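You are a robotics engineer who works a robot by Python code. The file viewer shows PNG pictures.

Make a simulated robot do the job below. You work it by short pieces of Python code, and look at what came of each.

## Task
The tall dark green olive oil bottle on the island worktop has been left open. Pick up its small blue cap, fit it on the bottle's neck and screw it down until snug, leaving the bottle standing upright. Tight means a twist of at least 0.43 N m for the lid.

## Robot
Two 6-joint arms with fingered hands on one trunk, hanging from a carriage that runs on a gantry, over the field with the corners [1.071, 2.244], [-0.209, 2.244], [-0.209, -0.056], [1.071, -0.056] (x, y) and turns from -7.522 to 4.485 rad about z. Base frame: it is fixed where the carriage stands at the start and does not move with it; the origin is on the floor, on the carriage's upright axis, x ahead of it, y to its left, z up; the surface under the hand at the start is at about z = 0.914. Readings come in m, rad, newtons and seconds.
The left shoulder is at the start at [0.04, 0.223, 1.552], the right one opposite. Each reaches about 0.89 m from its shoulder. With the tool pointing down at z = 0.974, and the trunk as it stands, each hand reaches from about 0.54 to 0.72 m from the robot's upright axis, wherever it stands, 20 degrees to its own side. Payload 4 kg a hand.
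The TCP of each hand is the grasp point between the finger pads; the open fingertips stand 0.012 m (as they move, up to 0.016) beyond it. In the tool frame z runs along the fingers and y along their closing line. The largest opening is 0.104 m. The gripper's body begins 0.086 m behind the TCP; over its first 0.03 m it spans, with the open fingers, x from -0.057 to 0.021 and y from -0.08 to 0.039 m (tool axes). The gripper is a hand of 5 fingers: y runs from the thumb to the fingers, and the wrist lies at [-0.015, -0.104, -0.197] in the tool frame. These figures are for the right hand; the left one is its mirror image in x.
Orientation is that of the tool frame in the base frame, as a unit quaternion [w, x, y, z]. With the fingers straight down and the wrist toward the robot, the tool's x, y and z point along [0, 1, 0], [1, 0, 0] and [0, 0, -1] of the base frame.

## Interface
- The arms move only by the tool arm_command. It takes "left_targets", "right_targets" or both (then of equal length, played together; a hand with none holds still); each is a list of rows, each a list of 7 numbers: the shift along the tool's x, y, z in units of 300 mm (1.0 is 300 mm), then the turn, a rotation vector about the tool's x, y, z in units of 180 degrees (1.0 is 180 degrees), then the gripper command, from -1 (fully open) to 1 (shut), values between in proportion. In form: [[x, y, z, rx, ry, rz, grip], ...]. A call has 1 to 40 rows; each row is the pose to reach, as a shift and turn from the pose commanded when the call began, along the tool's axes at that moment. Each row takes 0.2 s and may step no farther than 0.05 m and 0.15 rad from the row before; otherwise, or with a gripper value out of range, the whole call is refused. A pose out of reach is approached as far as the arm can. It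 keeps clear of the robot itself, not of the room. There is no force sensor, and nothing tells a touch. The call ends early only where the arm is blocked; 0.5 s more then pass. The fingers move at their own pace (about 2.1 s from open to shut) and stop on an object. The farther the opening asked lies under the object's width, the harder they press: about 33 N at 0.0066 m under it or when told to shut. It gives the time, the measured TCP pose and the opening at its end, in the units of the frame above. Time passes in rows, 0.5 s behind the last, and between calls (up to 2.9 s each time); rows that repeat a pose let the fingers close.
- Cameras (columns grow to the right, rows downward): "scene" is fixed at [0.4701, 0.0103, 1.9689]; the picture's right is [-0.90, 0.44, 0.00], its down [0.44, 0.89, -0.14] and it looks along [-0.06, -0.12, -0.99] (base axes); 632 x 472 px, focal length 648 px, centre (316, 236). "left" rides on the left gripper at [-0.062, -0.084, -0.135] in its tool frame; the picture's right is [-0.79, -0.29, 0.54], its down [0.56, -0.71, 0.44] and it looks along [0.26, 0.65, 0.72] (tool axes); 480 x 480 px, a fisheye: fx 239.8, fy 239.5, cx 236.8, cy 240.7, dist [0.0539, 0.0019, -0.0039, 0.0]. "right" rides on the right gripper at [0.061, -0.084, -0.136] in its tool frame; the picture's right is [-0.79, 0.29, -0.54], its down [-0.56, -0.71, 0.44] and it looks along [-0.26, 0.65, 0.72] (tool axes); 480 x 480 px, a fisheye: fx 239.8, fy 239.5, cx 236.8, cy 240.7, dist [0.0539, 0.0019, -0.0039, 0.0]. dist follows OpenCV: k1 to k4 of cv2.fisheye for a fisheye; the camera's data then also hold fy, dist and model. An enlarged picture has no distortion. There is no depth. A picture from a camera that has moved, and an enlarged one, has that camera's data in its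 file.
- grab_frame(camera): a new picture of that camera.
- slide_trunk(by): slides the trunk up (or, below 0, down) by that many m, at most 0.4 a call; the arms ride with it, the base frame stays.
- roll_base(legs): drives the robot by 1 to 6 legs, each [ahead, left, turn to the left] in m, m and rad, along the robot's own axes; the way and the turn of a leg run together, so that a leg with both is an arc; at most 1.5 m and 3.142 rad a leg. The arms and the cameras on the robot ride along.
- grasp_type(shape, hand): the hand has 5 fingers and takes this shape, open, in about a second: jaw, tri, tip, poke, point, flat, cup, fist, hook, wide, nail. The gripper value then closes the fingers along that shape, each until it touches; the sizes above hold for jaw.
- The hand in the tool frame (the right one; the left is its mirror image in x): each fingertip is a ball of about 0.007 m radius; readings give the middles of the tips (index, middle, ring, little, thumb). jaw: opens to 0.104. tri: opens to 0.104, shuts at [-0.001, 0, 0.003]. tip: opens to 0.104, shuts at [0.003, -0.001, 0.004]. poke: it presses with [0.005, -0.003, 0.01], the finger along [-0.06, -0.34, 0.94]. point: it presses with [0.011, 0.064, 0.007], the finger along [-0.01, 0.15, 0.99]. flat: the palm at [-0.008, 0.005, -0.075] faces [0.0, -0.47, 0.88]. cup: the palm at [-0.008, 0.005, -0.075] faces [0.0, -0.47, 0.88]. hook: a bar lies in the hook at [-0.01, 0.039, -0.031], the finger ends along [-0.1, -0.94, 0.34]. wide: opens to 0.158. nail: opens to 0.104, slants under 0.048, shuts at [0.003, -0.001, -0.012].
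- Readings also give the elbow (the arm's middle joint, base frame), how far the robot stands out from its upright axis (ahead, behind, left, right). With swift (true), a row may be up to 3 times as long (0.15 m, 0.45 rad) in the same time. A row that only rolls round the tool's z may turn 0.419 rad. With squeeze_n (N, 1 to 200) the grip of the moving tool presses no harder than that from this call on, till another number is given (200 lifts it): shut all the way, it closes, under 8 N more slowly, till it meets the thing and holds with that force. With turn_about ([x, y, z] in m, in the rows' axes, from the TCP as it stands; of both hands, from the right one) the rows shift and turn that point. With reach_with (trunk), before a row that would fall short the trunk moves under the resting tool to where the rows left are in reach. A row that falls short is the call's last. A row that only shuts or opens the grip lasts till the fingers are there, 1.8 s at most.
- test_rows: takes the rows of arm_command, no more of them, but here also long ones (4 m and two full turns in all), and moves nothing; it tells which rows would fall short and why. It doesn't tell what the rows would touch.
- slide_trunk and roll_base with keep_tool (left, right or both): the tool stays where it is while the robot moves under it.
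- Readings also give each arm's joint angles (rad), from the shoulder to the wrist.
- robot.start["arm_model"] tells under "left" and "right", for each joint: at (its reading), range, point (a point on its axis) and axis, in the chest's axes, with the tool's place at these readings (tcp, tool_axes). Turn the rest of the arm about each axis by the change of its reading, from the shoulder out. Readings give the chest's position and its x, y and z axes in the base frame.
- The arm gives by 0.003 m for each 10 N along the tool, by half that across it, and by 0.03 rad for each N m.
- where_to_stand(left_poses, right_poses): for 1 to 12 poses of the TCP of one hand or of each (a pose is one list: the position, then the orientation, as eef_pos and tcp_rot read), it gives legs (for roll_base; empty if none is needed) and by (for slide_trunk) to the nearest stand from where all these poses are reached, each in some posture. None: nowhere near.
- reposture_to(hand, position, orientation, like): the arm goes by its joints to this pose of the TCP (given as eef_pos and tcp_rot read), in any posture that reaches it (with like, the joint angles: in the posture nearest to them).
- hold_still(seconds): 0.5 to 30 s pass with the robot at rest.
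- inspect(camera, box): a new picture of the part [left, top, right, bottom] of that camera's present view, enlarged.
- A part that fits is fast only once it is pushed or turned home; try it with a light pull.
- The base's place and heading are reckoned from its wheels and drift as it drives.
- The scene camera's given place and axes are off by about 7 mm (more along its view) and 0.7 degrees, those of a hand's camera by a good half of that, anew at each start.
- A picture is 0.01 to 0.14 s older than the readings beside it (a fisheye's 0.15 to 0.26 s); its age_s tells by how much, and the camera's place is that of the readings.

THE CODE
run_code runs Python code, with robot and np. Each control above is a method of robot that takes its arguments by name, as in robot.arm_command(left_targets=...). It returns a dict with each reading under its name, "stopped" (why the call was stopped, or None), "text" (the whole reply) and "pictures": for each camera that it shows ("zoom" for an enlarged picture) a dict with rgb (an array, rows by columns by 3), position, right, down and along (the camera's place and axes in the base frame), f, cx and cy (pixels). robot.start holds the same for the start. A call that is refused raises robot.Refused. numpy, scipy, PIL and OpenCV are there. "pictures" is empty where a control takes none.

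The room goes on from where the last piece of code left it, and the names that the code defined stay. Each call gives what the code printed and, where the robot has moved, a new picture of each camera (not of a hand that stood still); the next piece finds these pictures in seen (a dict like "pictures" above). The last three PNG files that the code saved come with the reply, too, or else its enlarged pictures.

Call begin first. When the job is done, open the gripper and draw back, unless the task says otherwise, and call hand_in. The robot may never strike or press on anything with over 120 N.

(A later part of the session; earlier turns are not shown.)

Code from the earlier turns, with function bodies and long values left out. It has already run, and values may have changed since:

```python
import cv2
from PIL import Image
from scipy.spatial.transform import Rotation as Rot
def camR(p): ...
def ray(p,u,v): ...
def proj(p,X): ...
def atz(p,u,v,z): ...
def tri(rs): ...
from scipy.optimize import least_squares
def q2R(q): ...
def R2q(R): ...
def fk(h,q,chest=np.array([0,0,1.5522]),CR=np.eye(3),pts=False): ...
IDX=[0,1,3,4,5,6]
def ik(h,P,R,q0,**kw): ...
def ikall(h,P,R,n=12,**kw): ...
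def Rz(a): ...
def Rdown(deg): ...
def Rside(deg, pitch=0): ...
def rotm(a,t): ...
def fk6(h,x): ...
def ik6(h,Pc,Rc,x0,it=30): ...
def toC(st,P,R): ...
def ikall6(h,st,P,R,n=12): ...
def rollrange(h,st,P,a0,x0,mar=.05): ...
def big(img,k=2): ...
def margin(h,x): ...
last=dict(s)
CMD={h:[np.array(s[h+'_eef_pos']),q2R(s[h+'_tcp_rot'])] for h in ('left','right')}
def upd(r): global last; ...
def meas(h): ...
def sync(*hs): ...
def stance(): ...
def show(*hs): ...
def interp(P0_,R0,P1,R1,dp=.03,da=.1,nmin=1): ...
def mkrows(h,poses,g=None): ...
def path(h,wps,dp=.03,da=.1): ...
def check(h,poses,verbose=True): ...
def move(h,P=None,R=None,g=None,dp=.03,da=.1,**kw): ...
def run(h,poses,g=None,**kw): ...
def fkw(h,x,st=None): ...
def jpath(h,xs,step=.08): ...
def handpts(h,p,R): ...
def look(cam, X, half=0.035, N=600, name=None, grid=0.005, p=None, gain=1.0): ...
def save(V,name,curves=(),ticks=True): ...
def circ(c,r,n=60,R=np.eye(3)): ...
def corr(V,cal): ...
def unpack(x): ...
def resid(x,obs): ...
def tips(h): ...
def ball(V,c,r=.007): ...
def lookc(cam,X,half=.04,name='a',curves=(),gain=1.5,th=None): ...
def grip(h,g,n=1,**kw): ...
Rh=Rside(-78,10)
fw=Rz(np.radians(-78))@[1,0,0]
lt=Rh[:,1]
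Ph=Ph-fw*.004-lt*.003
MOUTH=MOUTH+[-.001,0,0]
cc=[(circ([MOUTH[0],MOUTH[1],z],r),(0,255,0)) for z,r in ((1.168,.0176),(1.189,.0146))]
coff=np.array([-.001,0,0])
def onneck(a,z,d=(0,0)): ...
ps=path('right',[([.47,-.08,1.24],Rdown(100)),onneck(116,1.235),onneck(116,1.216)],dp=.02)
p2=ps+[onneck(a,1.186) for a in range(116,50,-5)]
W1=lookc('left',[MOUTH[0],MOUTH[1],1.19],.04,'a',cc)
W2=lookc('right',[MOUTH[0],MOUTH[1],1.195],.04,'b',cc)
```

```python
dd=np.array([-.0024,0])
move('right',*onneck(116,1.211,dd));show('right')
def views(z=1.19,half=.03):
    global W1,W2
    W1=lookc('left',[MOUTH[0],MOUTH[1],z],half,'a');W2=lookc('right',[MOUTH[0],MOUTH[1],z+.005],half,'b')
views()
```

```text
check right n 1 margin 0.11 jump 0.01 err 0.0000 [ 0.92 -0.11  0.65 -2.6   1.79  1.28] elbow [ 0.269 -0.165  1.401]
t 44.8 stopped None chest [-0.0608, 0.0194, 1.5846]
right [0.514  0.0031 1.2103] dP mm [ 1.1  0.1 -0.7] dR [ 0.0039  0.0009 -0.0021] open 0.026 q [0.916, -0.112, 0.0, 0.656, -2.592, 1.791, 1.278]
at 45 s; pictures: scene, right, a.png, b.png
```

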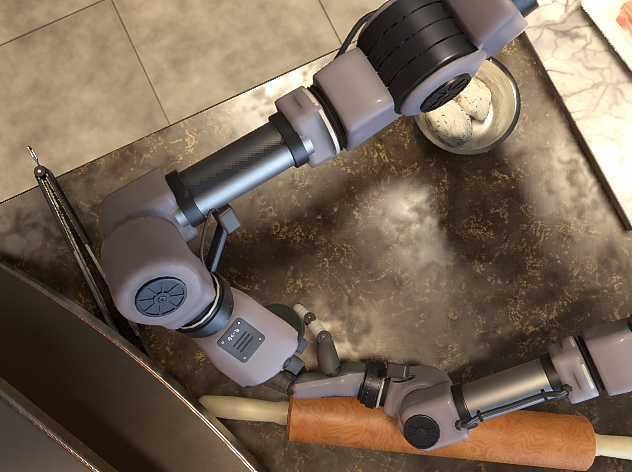

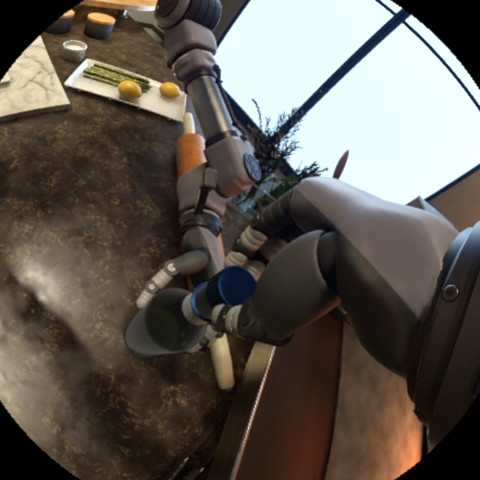

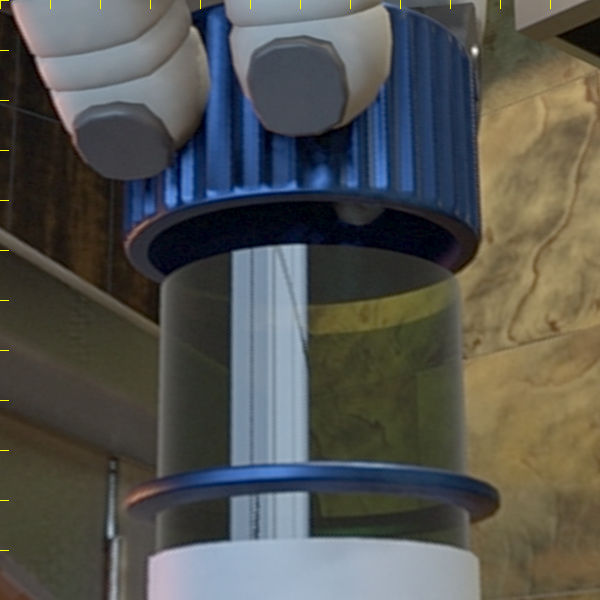

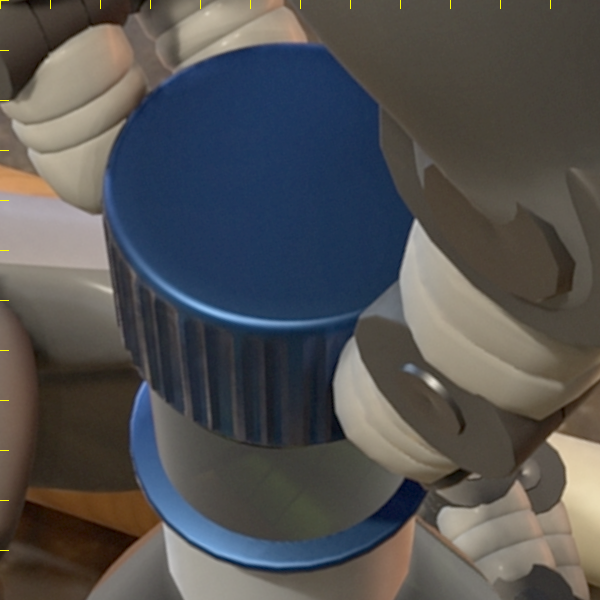

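```python
def cdist(V,c,r,pts,R=np.eye(3)):
    pp=proj(V,circ(c,r,720,R));out=[]
    for q in np.array(pts,float):
        i=np.argmin(((pp[:-1]-q)**2).sum(1));t=pp[i+1]-pp[i-1 if i else -2];t/=np.linalg.norm(t);out.append(t[0]*(q-pp[i])[1]-t[1]*(q-pp[i])[0])
    return out
def snap(V,pts,c,r,w=3):
    g=cv2.GaussianBlur(V['rgb'].astype(np.float32),(0,0),1.2);pp=proj(V,circ(c,r,720));out=[]
    for q in np.array(pts,float):
        i=np.argmin(((pp[:-1]-q)**2).sum(1));t=pp[i+1]-pp[i-1 if i else -2];t/=np.linalg.norm(t);n=np.array([-t[1],t[0]])
        ss=np.arange(-w,w+.01,.25);pr=np.array([cv2.getRectSubPix(g,(1,1),tuple(map(float,q+n*(k+.5))))[0,0]-cv2.getRectSubPix(g,(1,1),tuple(map(float,q+n*(k-.5))))[0,0] for k in ss])
        out.append(q+n*ss[np.argmax(np.linalg.norm(pr,axis=1))])
    return out
EP=dict(Rtop=[(103,185),(112,145),(147,92),(200,60),(260,44),(315,43)],Rbot=[(150,385),(200,424),(250,442),(290,446),(335,440)],
 Rring=[(130,440),(138,480),(165,522),(220,560),(290,571),(350,560),(400,528),(425,495)],
 Lbot=[(123,247),(140,223),(200,198),(300,189),(400,197),(465,221),(482,244),(150,278),(460,272)],Lring=[(125,505),(500,500)],Lmouth=[(161,288),(200,258),(300,244),(400,254),(461,288)])
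def fitrel(W1,W2,EP):
    def f(x):
        nl=x[0:3];nr=x[3:6];d=x[6:9];R=Rot.from_rotvec([x[9],x[10],0]).as_matrix();rc=x[11];hc=x[12]
        r=[]
        r+=cdist(W2,nr+d+R@[0,0,hc],rc-.0003,EP['Rtop'],R)+cdist(W2,nr+d,rc,EP['Rbot'],R)+cdist(W2,nr-[0,0,.021],.0176,EP['Rring'])
        r+=cdist(W1,nl+d,rc,EP['Lbot'],R)+cdist(W1,nl-[0,0,.021],.0176,EP['Lring'])+cdist(W1,nl,.0146,EP['Lmouth'])
        return np.r_[np.array(r)/2,(nl-MOUTH)/.003,(nr-MOUTH)/.002,x[9:11]/.03,(rc-.01735)/.0002,(hc-.0195)/.0007]
    x0=np.r_[MOUTH,MOUTH,0,0,.004,0,0,.01735,.0195]
    F=least_squares(f,x0,x_scale=.001,diff_step=None);x=F.x
    sd=np.sqrt(np.diag(np.linalg.inv(F.jac.T@F.jac)))
    print('cap bottom - mouth mm',(x[6:9]*1000).round(2),'+-',(sd[6:9]*1000).round(2),'tilt',x[9:11].round(3),sd[9:11].round(3),'r,h',x[11:],'nl',x[:3],'nr',x[3:6],'rms',np.sqrt((F.fun**2).mean()).round(2))
    R=Rot.from_rotvec([x[9],x[10],0]).as_matrix()
    for W,n,nm in((W1,x[:3],'a'),(W2,x[3:6],'b')):
        save(W,nm,[(circ(n,.0146),(0,255,0)),(circ(n-[0,0,.021],.0176),(0,255,0)),(circ(n+x[6:9],x[11],R=R),(255,0,0)),(circ(n+x[6:9]+R@[0,0,x[12]],x[11]-.0003,R=R),(255,0,0))])
    return x
xr=fitrel(W1,W2,EP)
```

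```text
cap bottom - mouth mm [0.72 0.49 4.32] +- [0.2  0.22 0.2 ] tilt [0.001 0.001] [0.008 0.008] r,h [0.0174 0.0194] nl [0.5128 0.0053 1.1876] nr [0.5146 0.0035 1.1894] rms 0.47
at 45 s; pictures: a.png, b.png
```

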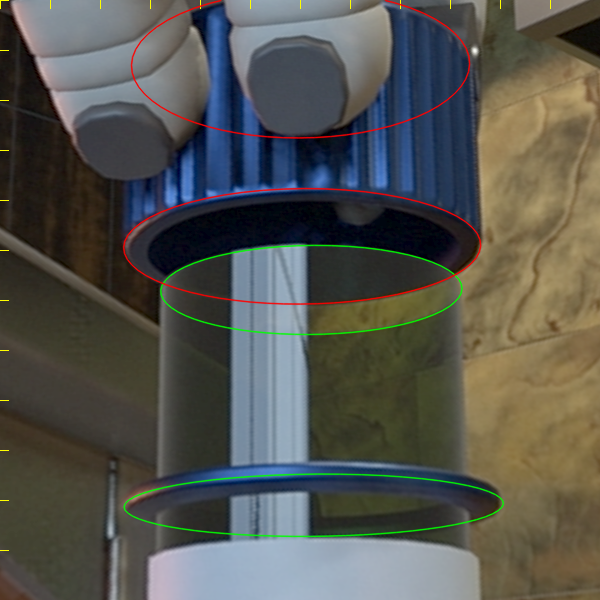

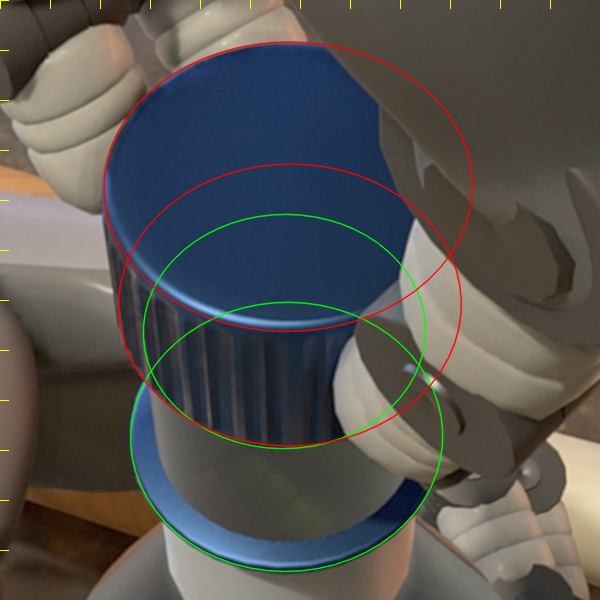

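```python
dd=dd-xr[6:8]
move('right',*onneck(116,1.208,dd));show('right')
Wa=lookc('left',[MOUTH[0],MOUTH[1],1.19],.03,'c')
```

```text
check right n 1 margin 0.11 jump 0.00 err 0.0000 [ 0.91 -0.11  0.65 -2.6   1.79  1.27] elbow [ 0.268 -0.165  1.4  ]
t 45.5 stopped None chest [-0.0607, 0.0194, 1.5846]
right [0.5137 0.0033 1.2076] dP mm [ 1.5  0.8 -0.4] dR [ 0.0039  0.0009 -0.0021] open 0.026 q [0.916, -0.112, 0.0, 0.646, -2.592, 1.782, 1.272]
at 45 s; pictures: scene, right, c.png
```

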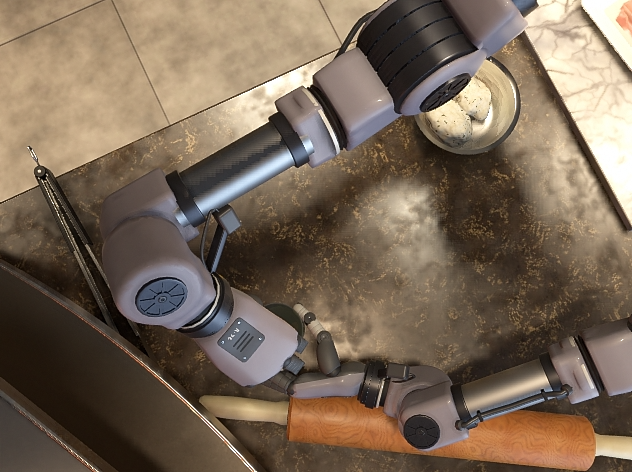

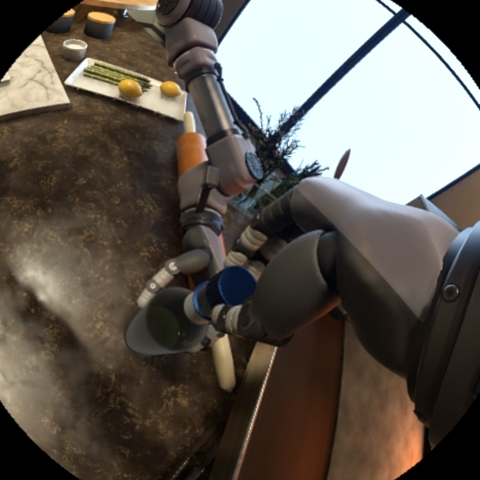

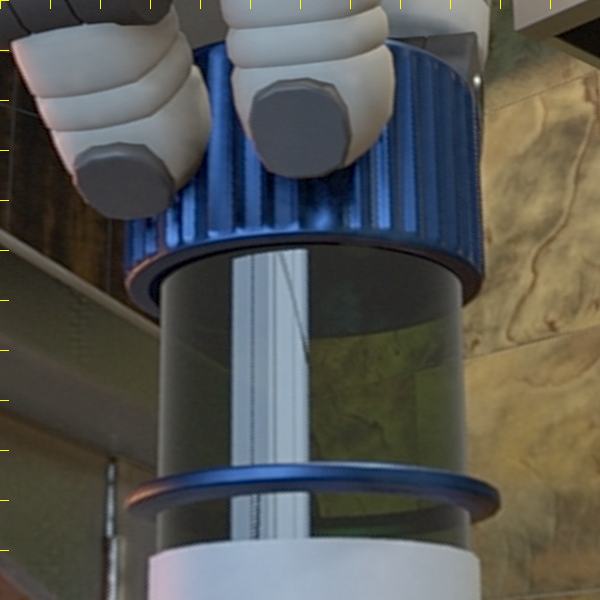

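```python
dd=dd+[-.0005,-.0004]
run('right',[onneck(116,z,dd) for z in (1.208,1.2065,1.205,1.2035,1.202)]);show()
views(1.185)
```

```text
t 47.0 stopped None chest [-0.0607, 0.0194, 1.5846]
left [0.5145 0.0031 1.0601] dP mm [0.7 0.3 1.1] dR [-0.002  -0.0035  0.0005] open 0.0617 q [0.304, -0.105, 0.0, 0.932, 1.679, -0.653, -0.476]
right [0.5127 0.0031 1.2031] dP mm [1.  1.  1.1] dR [ 0.0039  0.0009 -0.0021] open 0.026 q [0.904, -0.11, 0.0, 0.651, -2.594, 1.777, 1.267]
at 47 s; pictures: scene, right, a.png, b.png
```

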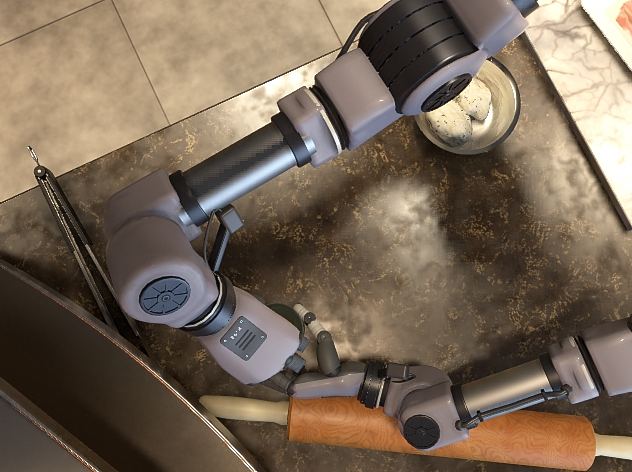

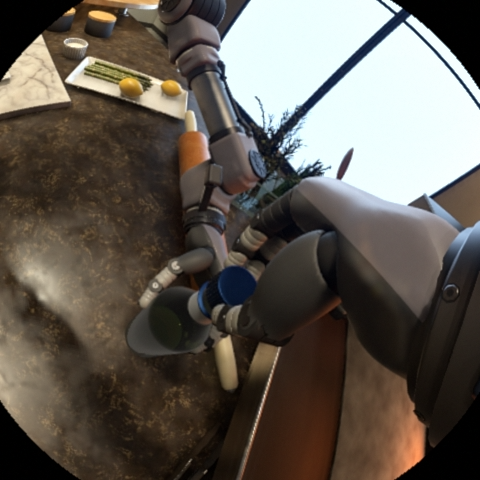

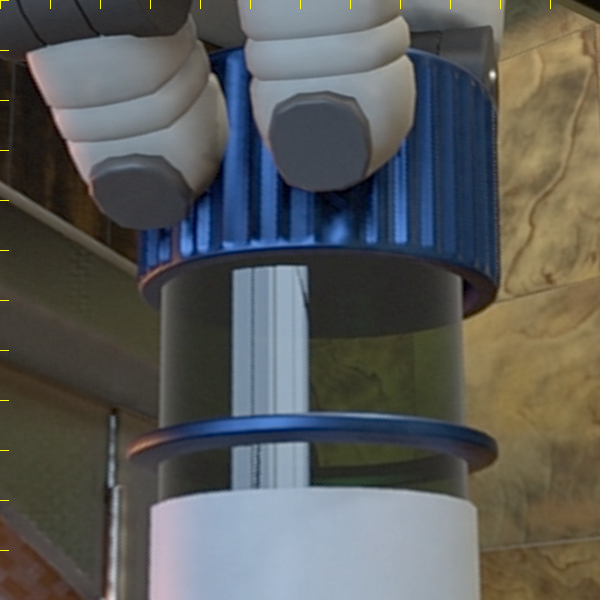

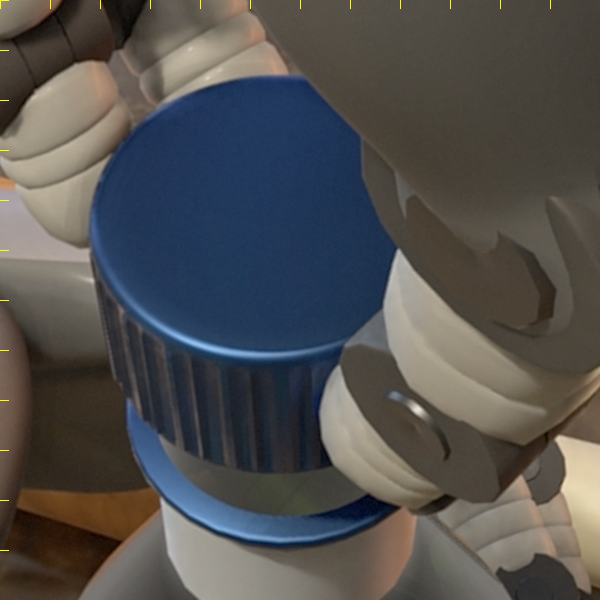

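```python
dd=dd+[.0005,.0003]
run('right',[onneck(116,z,dd) for z in (1.2005,1.199,1.1975,1.196)]);show('right')
Wa=lookc('left',[MOUTH[0],MOUTH[1],1.185],.03,'a')
run('right',[onneck(116,z,dd) for z in (1.195,1.194,1.193)]);show('right')
Wb=lookc('left',[MOUTH[0],MOUTH[1],1.185],.03,'b')
```

```text
t 48.3 stopped None chest [-0.0608, 0.0194, 1.5846]
right [0.5122 0.0026 1.1966] dP mm [-0.   0.2  0.6] dR [ 0.0039  0.0009 -0.0021] open 0.026 q [0.908, -0.11, 0.0, 0.628, -2.595, 1.761, 1.257]
t 49.4 stopped None chest [-0.0607, 0.0195, 1.5846]
right [0.5126 0.0031 1.1938] dP mm [0.4 0.7 0.8] dR [ 0.0039  0.0009 -0.0021] open 0.026 q [0.911, -0.108, 0.0, 0.613, -2.595, 1.751, 1.25]
at 49 s; pictures: scene, right, a.png, b.png
```

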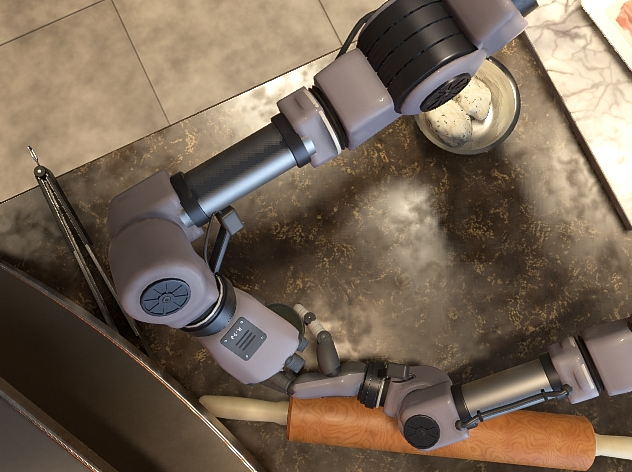

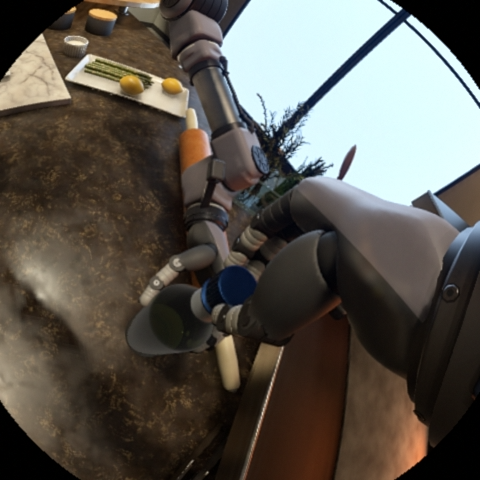

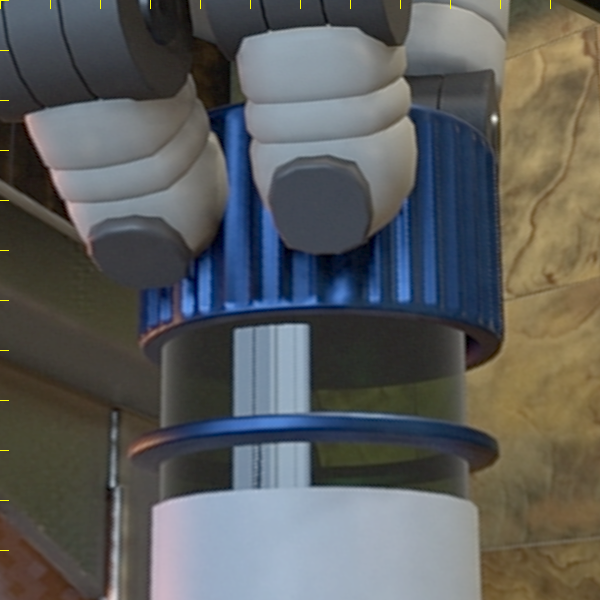

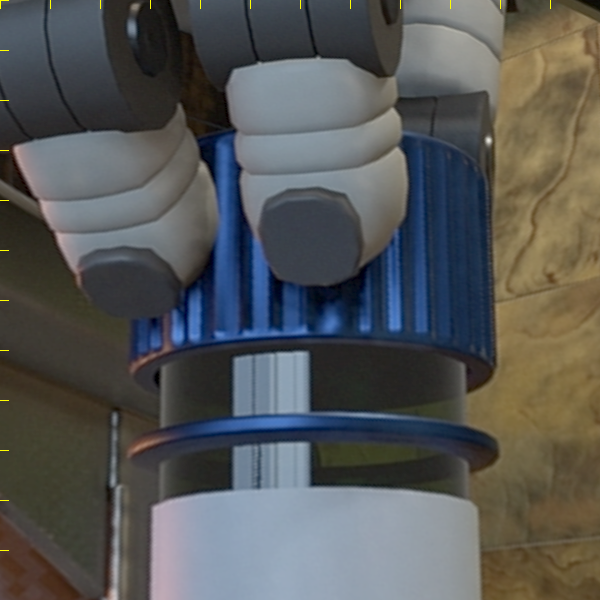

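```python
def L(name=None,half=.03): return lookc('left',[MOUTH[0],MOUTH[1],1.18],half,name or 'tmp')
ims=[L()['rgb']]
for z in (1.191,1.189):
    run('right',[onneck(116,z+.001,dd),onneck(116,z,dd)]);show('right');ims.append(L()['rgb'])
Image.fromarray(np.hstack(ims)).save('a.png')
```

```text
t 50.3 stopped None chest [-0.0607, 0.0194, 1.5847]
right [0.5131 0.0033 1.1934] dP mm [0.9 0.9 2.4] dR [0.0039 0.0009 0.0003] open 0.0267 q [0.915, -0.108, 0.0, 0.604, -2.595, 1.745, 1.246]
t 51.2 stopped None chest [-0.0606, 0.0194, 1.5847]
right [0.5132 0.0015 1.1929] dP mm [ 1.  -0.9  3.9] dR [ 0.0063 -0.0006  0.0003] open 0.027 q [0.915, -0.108, 0.0, 0.602, -2.595, 1.744, 1.244]
at 51 s; pictures: scene, tmp.png, a.png
```

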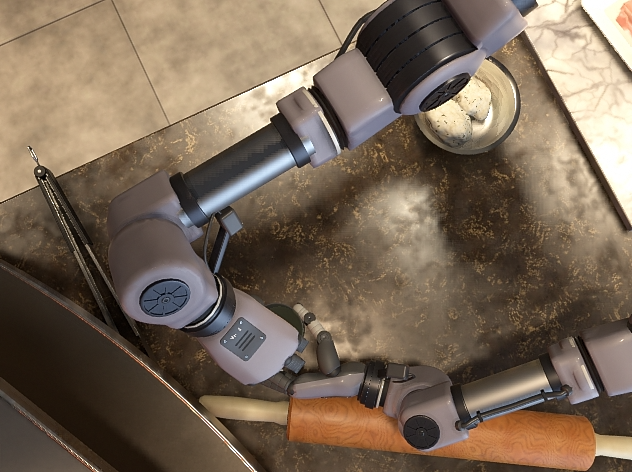

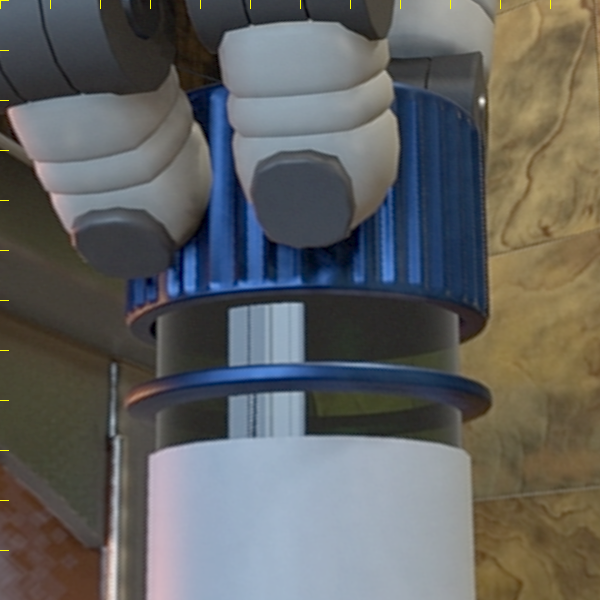

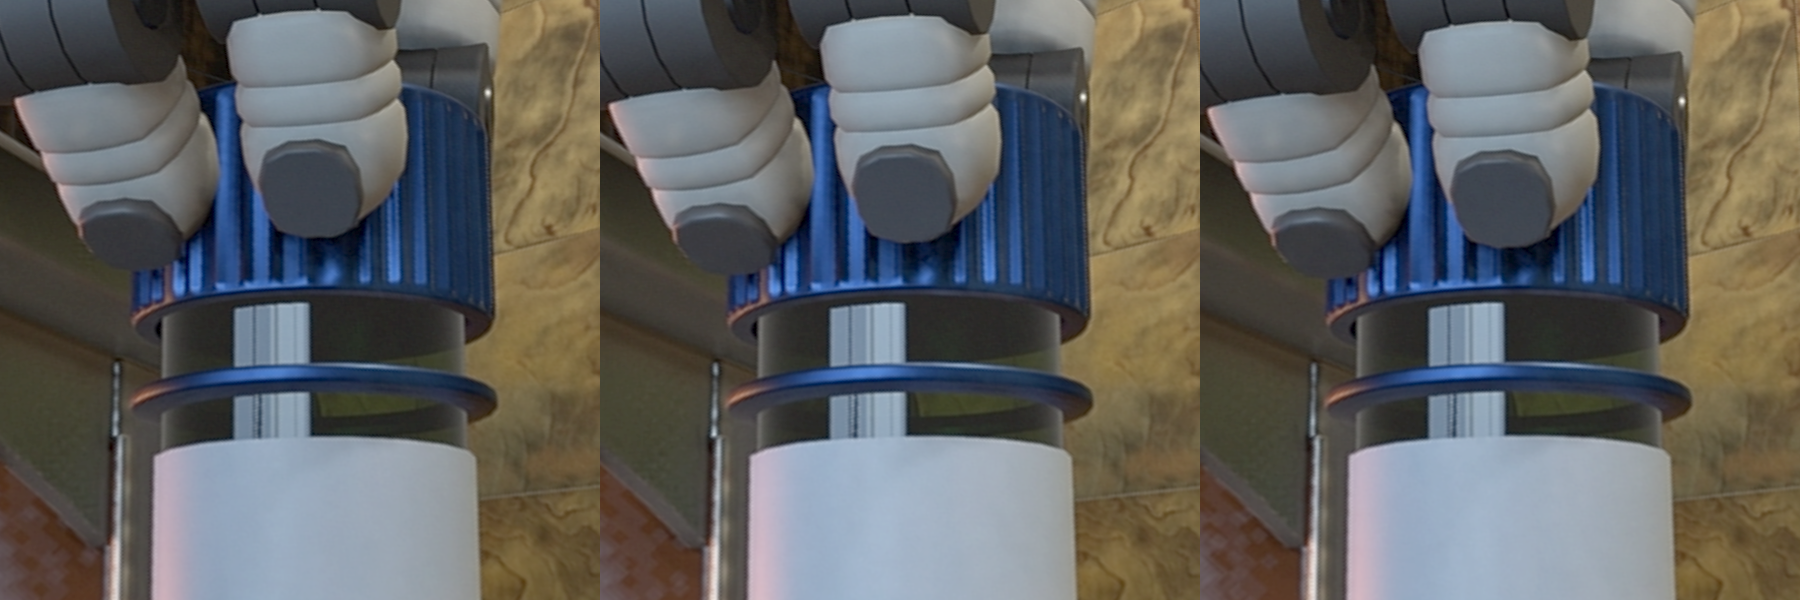

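```python
def head(h='right'):
    R=meas(h)[1];return np.degrees(np.arctan2(R[1,1],R[0,1]))
def stroke(a0,a1,z0,z1,step=5,**kw):
    n=int(np.ceil(abs(a1-a0)/step))
    return run('right',[onneck(a0+(a1-a0)*k/n,z0+(z1-z0)*k/n,dd) for k in range(1,n+1)],**kw)
run('right',[onneck(116,1.1905,dd)]*2,squeeze_n=20)
ims=[L()['rgb']]
stroke(116,87,1.1905,1.1903);show('right');print(head());ims.append(L()['rgb'])
stroke(87,58,1.1903,1.190);show();print(head());ims.append(L()['rgb'])
Image.fromarray(np.hstack(ims)).save('a.png')
W2=lookc('right',[MOUTH[0],MOUTH[1],1.19],.03,'b')
```

```text
t 53.8 stopped None chest [-0.0606, 0.0194, 1.5847]
right [0.512  0.0029 1.1937] dP mm [-0.1  0.   3.4] dR [ 0.0019 -0.0021  0.0044] open 0.025 q [0.686, -0.098, 0.0, 1.025, -2.573, 1.623, 1.737]
87.25044483260692
t 55.5 stopped None chest [-0.0607, 0.0194, 1.5846]
left [0.5149 0.0031 1.0601] dP mm [1.1 0.3 1.1] dR [ 0.002  -0.0027 -0.0035] open 0.0604 q [0.304, -0.105, 0.0, 0.932, 1.677, -0.653, -0.476]
right [0.5123 0.0034 1.1935] dP mm [0.  0.1 3.5] dR [-0.0006 -0.0019 -0.0008] open 0.025 q [0.518, -0.129, 0.0, 1.332, -2.731, 1.468, 2.211]
57.951811097058105
at 55 s; pictures: scene, right, tmp.png, a.png, b.png
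```

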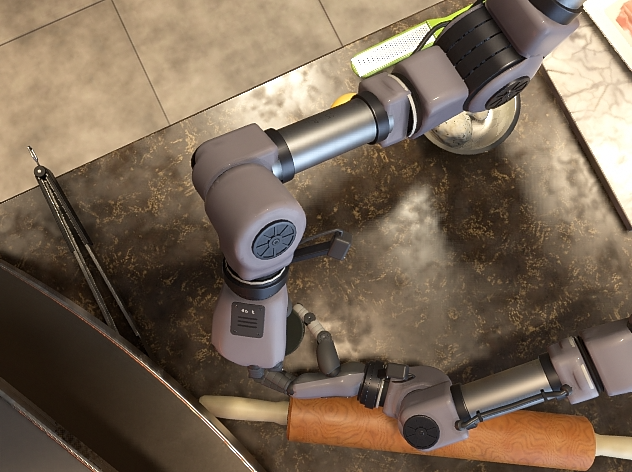

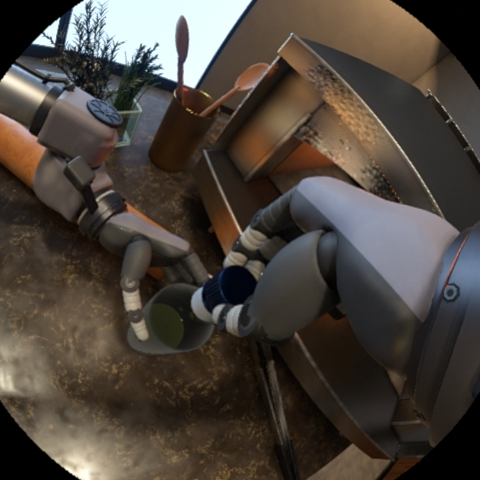

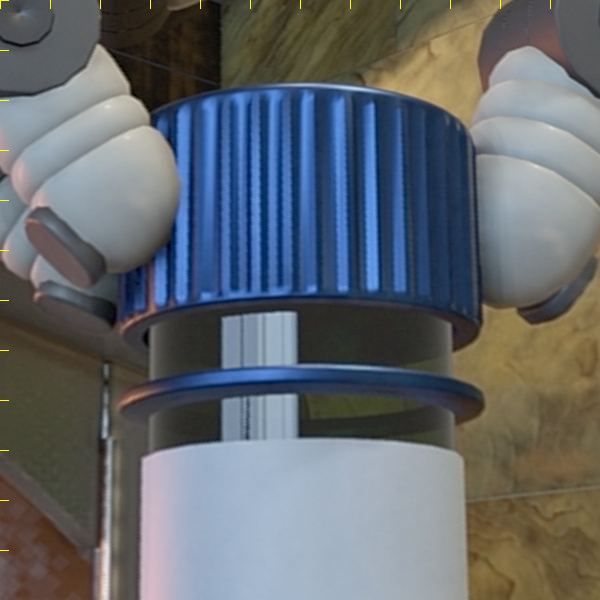

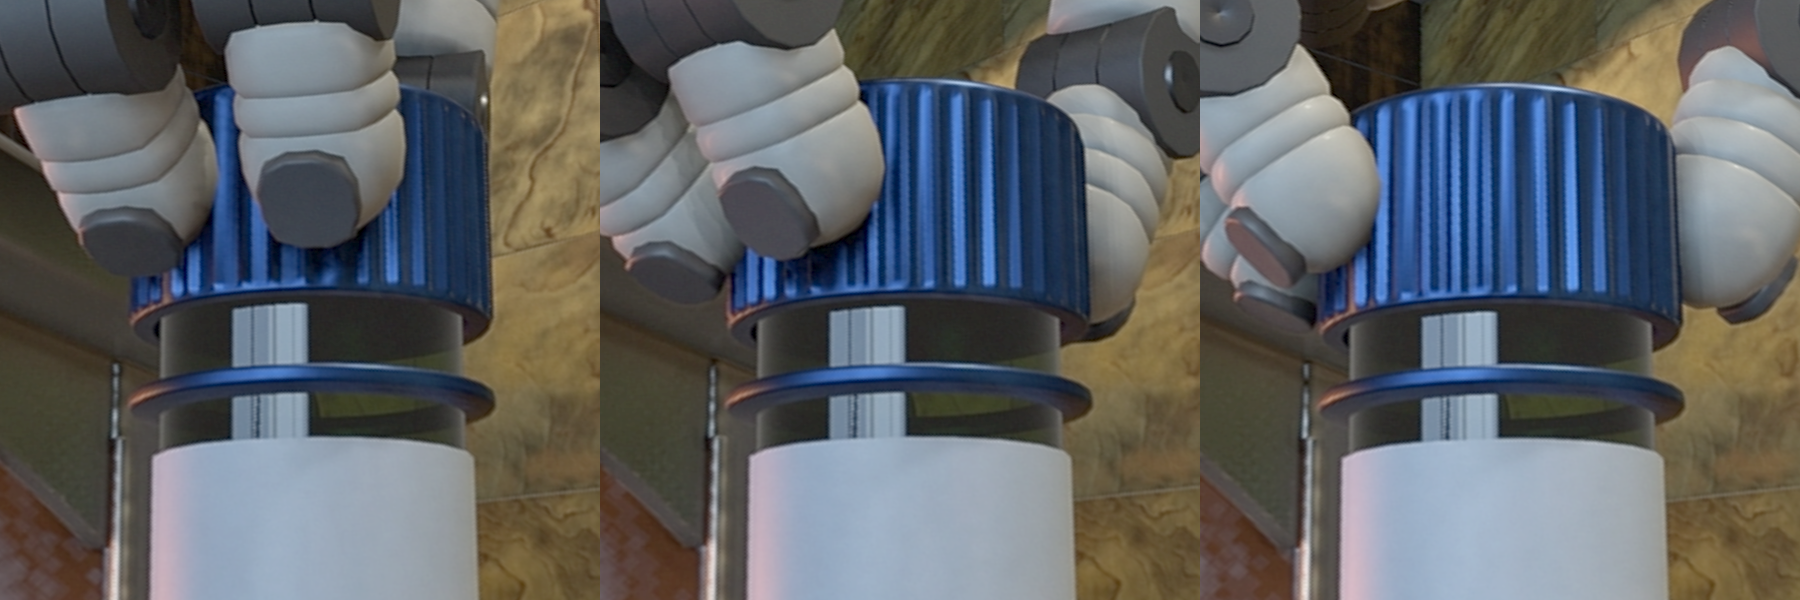

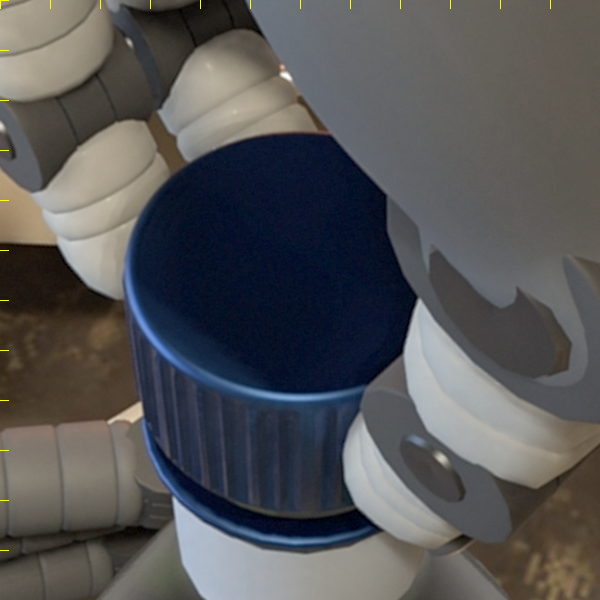

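```python
print(last['left_fingertips'])
def blue_gap(V):
    # rows of the cap's lower front edge and the ring's upper front edge, right of the highlight
    im=cv2.GaussianBlur(V['rgb'].astype(np.float32),(0,0),1.);b=(im[:,:,2]-im[:,:,1])[:,315:345].mean(1)
    on=b>12;e=[i for i in range(250,420) if on[i]!=on[i+1]];return e
ZC=1.1932;TOT=58;SH=[]
def cycle(sq=22,a0=116,a1=58,pitch=.0038):
    global ZC,TOT
    a=round(head())
    run('right',[onneck(a,ZC-.001,dd)],1.);grip('right',-.06)
    stroke(a,a0,ZC,ZC,step=8)
    grip('right',.25);grip('right',1.,2,squeeze_n=sq)
    o0=last['right_opening'];V0=L();dz=pitch*(a0-a1)/360
    stroke(a0,a1,ZC-.0003,ZC-dz-.0005);ZC-=dz;TOT+=a0-a1
    V1=L();show();print('total',TOT,'head',round(head(),2),'open',o0,last['right_opening'],'edges',blue_gap(V0),blue_gap(V1));print(last['right_fingertips'])
    SH.append((V0,V1));return V0,V1
V0,V1=cycle()
Image.fromarray(np.hstack([V0['rgb'],V1['rgb']])).save('a.png')
W3=lookc('scene',[.49,.02,1.06],.08,'b',th='left');W4=lookc('right',[.51,.02,1.06],.08,'c',th='left')
```

```text
[[-0.0087, 0.0383, 0.0038], [0.0096, 0.0402, 0.004], [0.0287, 0.0403, 0.0001], [0.0505, 0.0354, -0.0132], [0.0004, -0.041, 0.0026]]
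t 66.2 stopped None chest [-0.0607, 0.0194, 1.5847]
left [0.5146 0.0031 1.0601] dP mm [0.8 0.3 1.1] dR [ 0.0002 -0.0049 -0.0036] open 0.0602 q [0.304, -0.105, 0.0, 0.93, 1.681, -0.654, -0.478]
right [0.5121 0.0035 1.1928] dP mm [-0.2  0.2  0.7] dR [ 0.0063  0.0003 -0.0028] open 0.0255 q [0.517, -0.126, 0.0, 1.333, -2.723, 1.47, 2.213]
total 116 head 57.84 open 0.0264 0.0255 edges [300, 362, 391] [308, 361, 391]
[[0.0069, 0.0202, 0.0046], [-0.0099, 0.0214, 0.0045], [-0.0275, -0.0047, -0.0669], [-0.0434, -0.0071, -0.0704], [0.0014, -0.0201, 0.0027]]
at 66 s; pictures: scene, a.png, b.png, c.png
```

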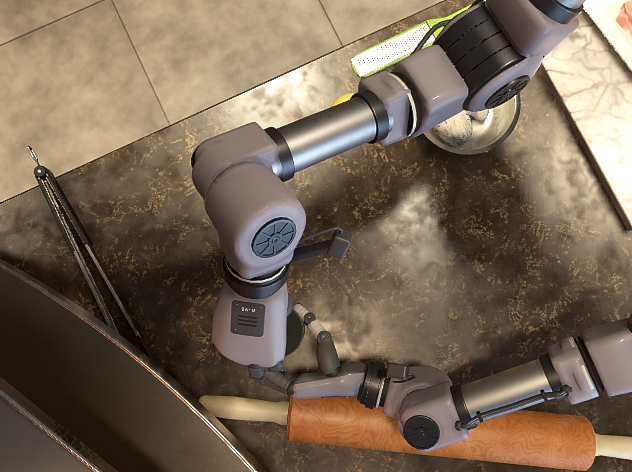

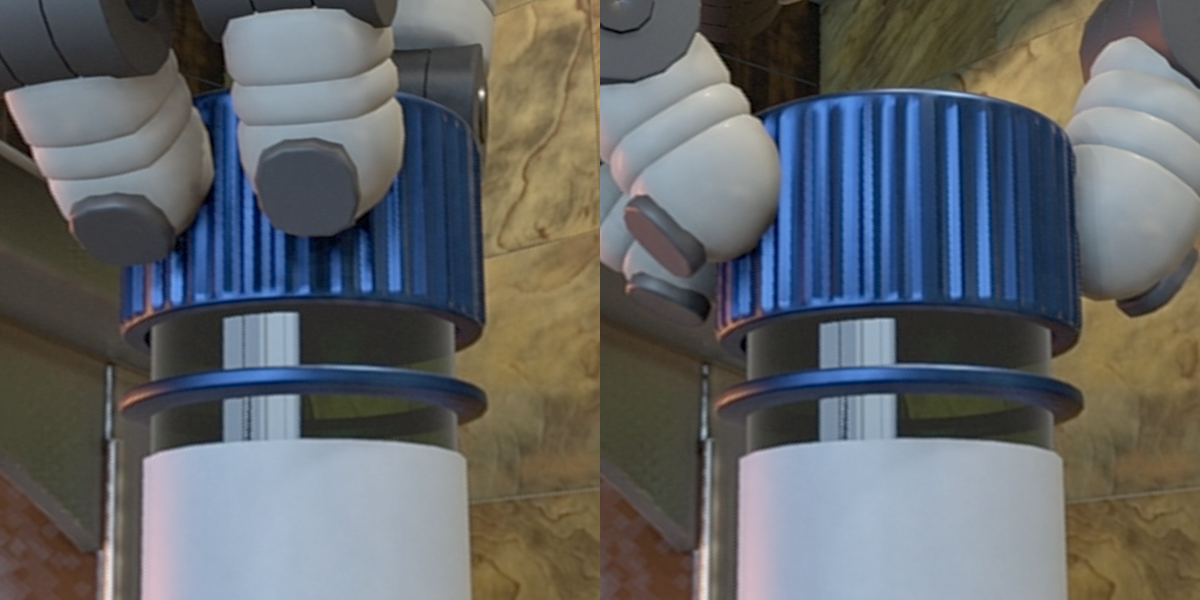

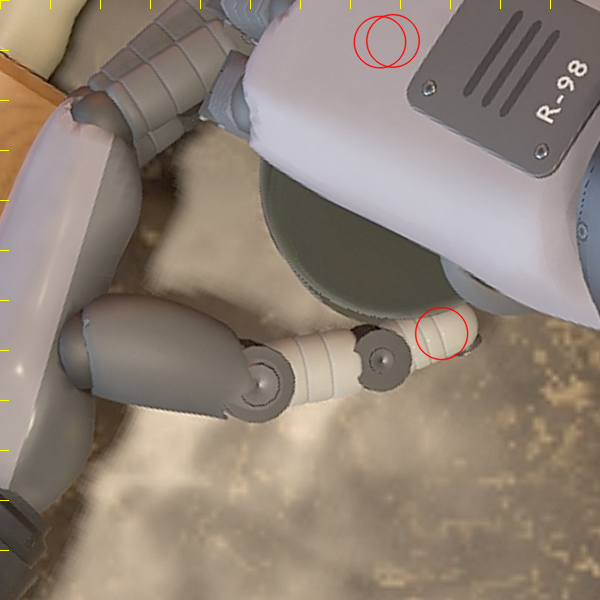

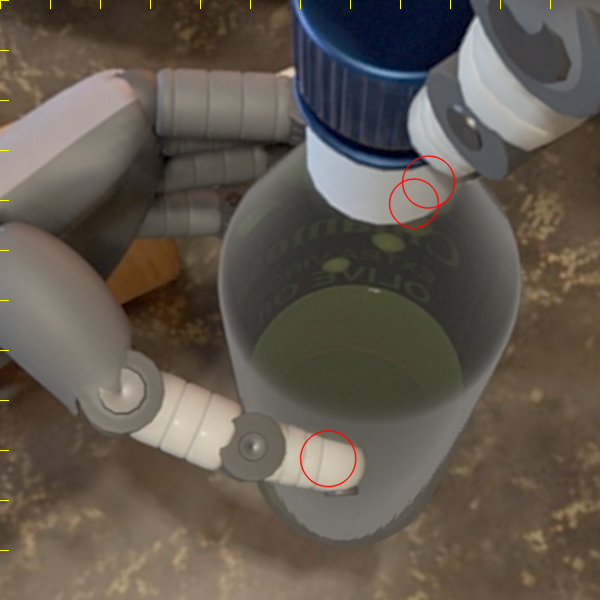

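```python
def LB(): return lookc('left',[MOUTH[0],MOUTH[1],1.02],.075,'tmp',gain=1.8)
B_=[LB()['rgb']];ims=[]
for k in range(2):
    V0,V1=cycle();ims.append(V1['rgb']);B_.append(LB()['rgb'])
Image.fromarray(np.hstack(ims)).save('a.png');Image.fromarray(np.hstack(B_)).save('b.png')
```

```text
t 76.6 stopped None chest [-0.0606, 0.0194, 1.5847]
left [0.515  0.0004 1.0603] dP mm [ 1.2 -2.4  1.3] dR [ 0.0032 -0.0057 -0.0029] open 0.0605 q [0.305, -0.105, 0.0, 0.929, 1.679, -0.653, -0.478]
right [0.5123 0.0041 1.1917] dP mm [0.  0.8 0.2] dR [ 0.0049  0.0027 -0.0028] open 0.0255 q [0.52, -0.127, 0.0, 1.328, -2.726, 1.466, 2.211]
total 174 head 57.84 open 0.0267 0.0255 edges [307, 361, 391] [316, 361, 391]
[[0.0075, 0.0192, 0.0045], [-0.0104, 0.0217, 0.004], [-0.027, -0.0052, -0.0657], [-0.0426, -0.0073, -0.0706], [-0.0006, -0.0212, 0.0023]]
t 87.0 stopped None chest [-0.0607, 0.0194, 1.5846]
left [0.5155 0.0007 1.0602] dP mm [ 1.7 -2.1  1.2] dR [ 0.002  -0.0027 -0.0035] open 0.0598 q [0.305, -0.106, 0.0, 0.932, 1.676, -0.653, -0.475]
right [0.5123 0.0034 1.1907] dP mm [ 0.   0.1 -0.2] dR [ 0.0049  0.0027 -0.0008] open 0.0225 q [0.518, -0.126, 0.0, 1.325, -2.721, 1.468, 2.211]
total 232 head 57.95 open 0.0227 0.0225 edges [266, 313, 361, 389] [324, 361, 392]
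[[0.007, 0.0192, 0.0036], [-0.0092, 0.0224, 0.0039], [-0.0269, -0.0047, -0.0651], [-0.0424, -0.0082, -0.07], [-0.0007, -0.0197, 0.0026]]
at 87 s; pictures: scene, right, tmp.png, a.png, b.png
```

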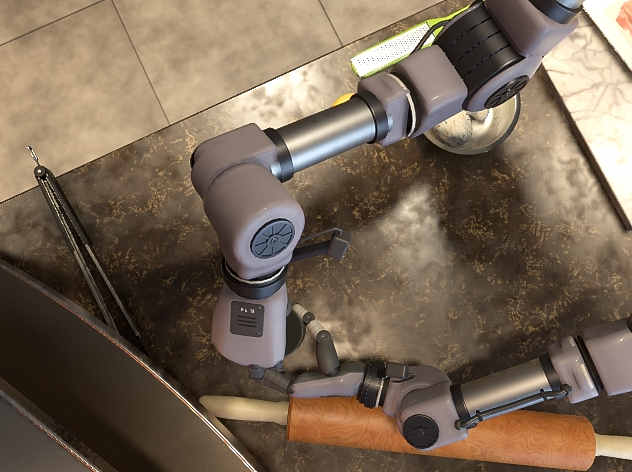

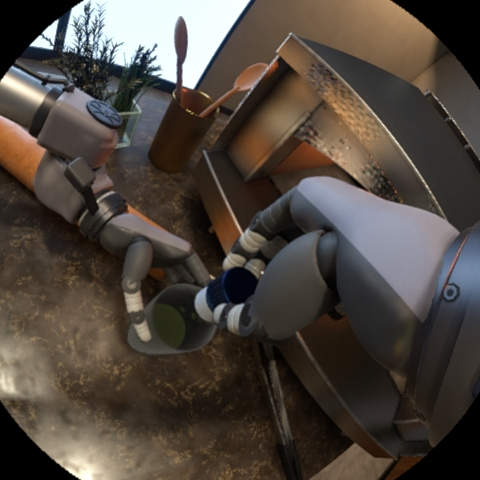

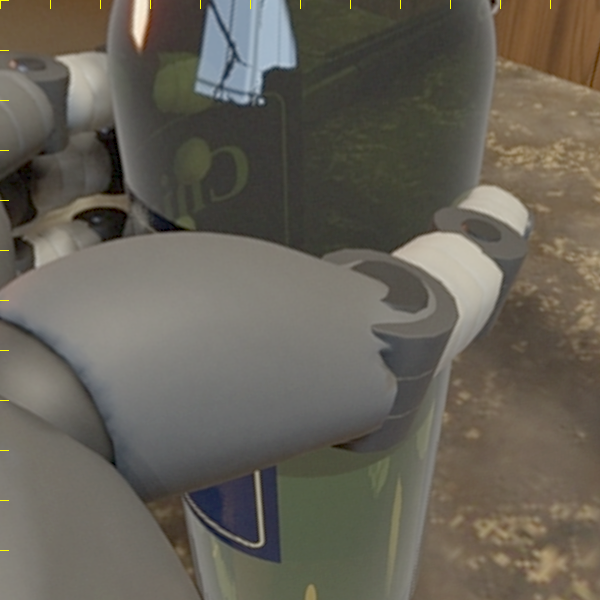

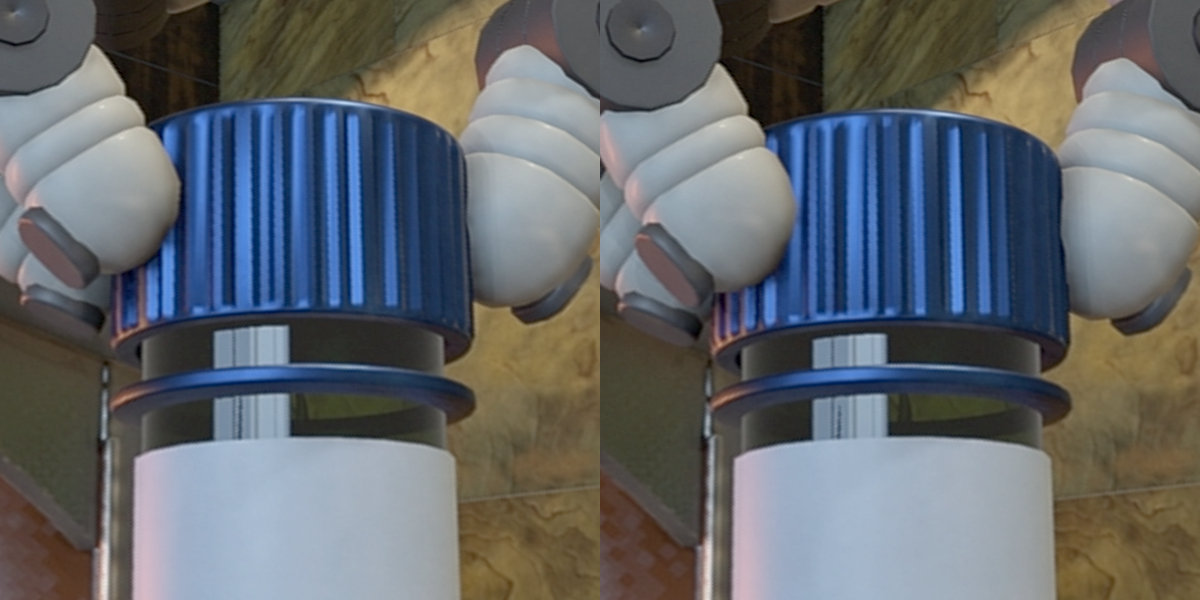

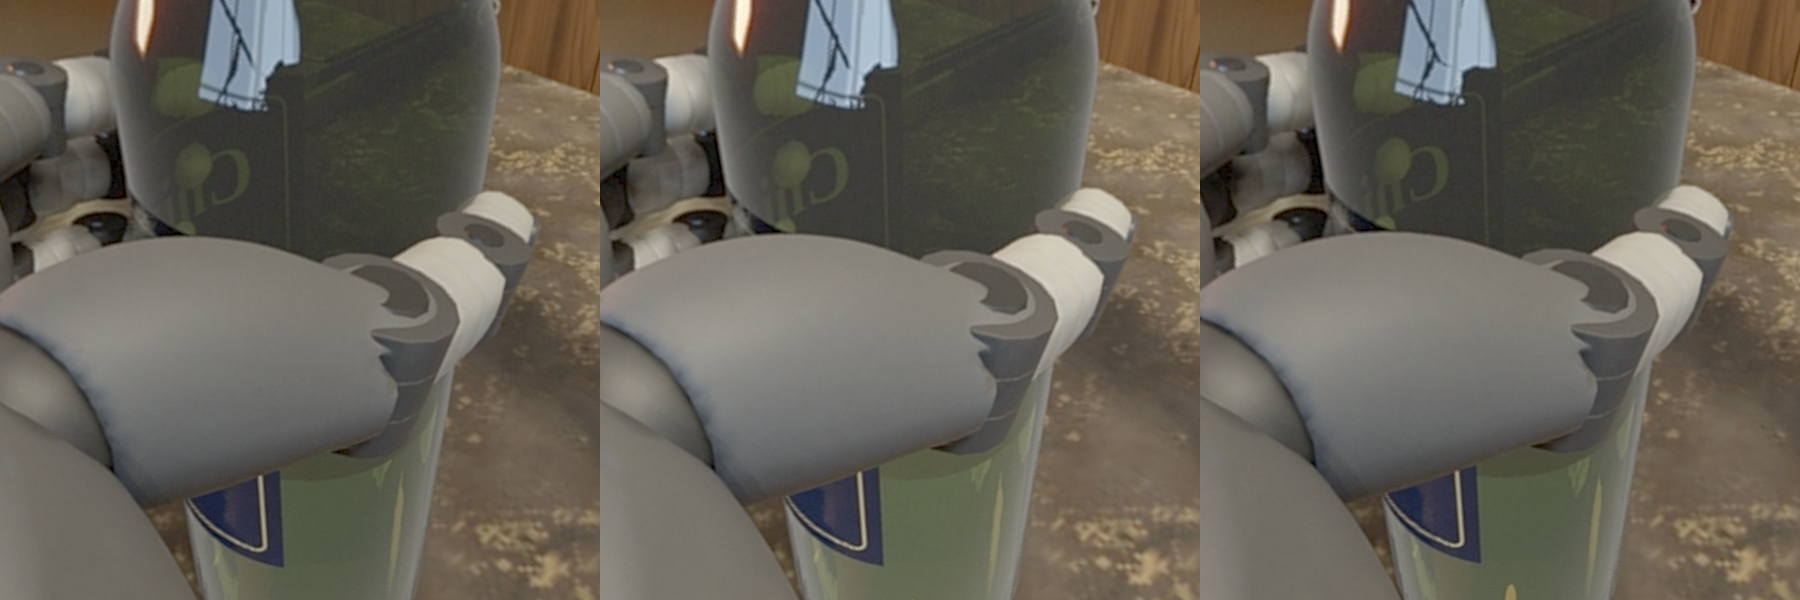

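```python
def lag(h='right'):
    P,R=meas(h);e=Rot.from_matrix(R@CMD[h][1].T).as_rotvec()[2]
    Rj=fkw(h,np.array(last[h+'_joint angles'])[IDX])[1];ej=Rot.from_matrix(Rj@CMD[h][1].T).as_rotvec()[2]
    return round(float(e),4),round(float(ej),4)
def regrip(sq,a0=116):
    a=round(head())
    run('right',[onneck(a,ZC-.001,dd)],1.);grip('right',-.06)
    stroke(a,a0,ZC,ZC,step=8)
    grip('right',.25);grip('right',1.,2,squeeze_n=sq)
    global AC;AC=a0
TR_=[]
def step(da,pitch=.004):
    global AC,ZC,TOT
    dz=pitch*da/360
    stroke(AC,AC-da,ZC-.0004,ZC-dz-.0004,step=4);AC-=da;ZC-=dz;TOT+=da
    V=L();TR_.append((TOT,AC,V));l=lag()
    print('tot',round(TOT),'a',round(AC,1),'lagR',l,'lagL',lag('left'),'open',last['right_opening'],'dP',((meas('right')[0]-CMD['right'][0])*1000).round(1),'edges',blue_gap(V))
    return l
ZC+=.0005
regrip(24)
print(lag(),lag('left'))
for k in range(5):
    l=step(11.6)
    if l[0]>.012: break
Image.fromarray(np.hstack([t[2]['rgb'][50:480] for t in TR_[-3:]])).save('a.png')
```

```text
(0.0003, -0.0009) (-0.001, 0.0)
tot 244 a 104.4 lagR (-0.0006, 0.0) lagL (-0.001, -0.0014) open 0.0267 dP [-1.   1.4  0.8] edges [323, 360, 390]
tot 255 a 92.8 lagR (0.0071, 0.0058) lagL (-0.0029, -0.0011) open 0.0256 dP [-0.4  0.6 -0.6] edges [318, 354, 384]
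tot 267 a 81.2 lagR (0.0054, 0.007) lagL (-0.0076, -0.0078) open 0.0256 dP [-0.8  1.2  0.4] edges [334, 369, 399]
tot 278 a 69.6 lagR (0.0083, 0.0091) lagL (-0.0063, -0.007) open 0.0219 dP [-0.2  2.   0.9] edges [336, 367, 399]
tot 290 a 58.0 lagR (0.0036, 0.0029) lagL (-0.0051, -0.0057) open 0.0191 dP [-0.4  1.7  1.3] edges [334, 365, 396]
at 100 s; pictures: scene, right, tmp.png, a.png
```

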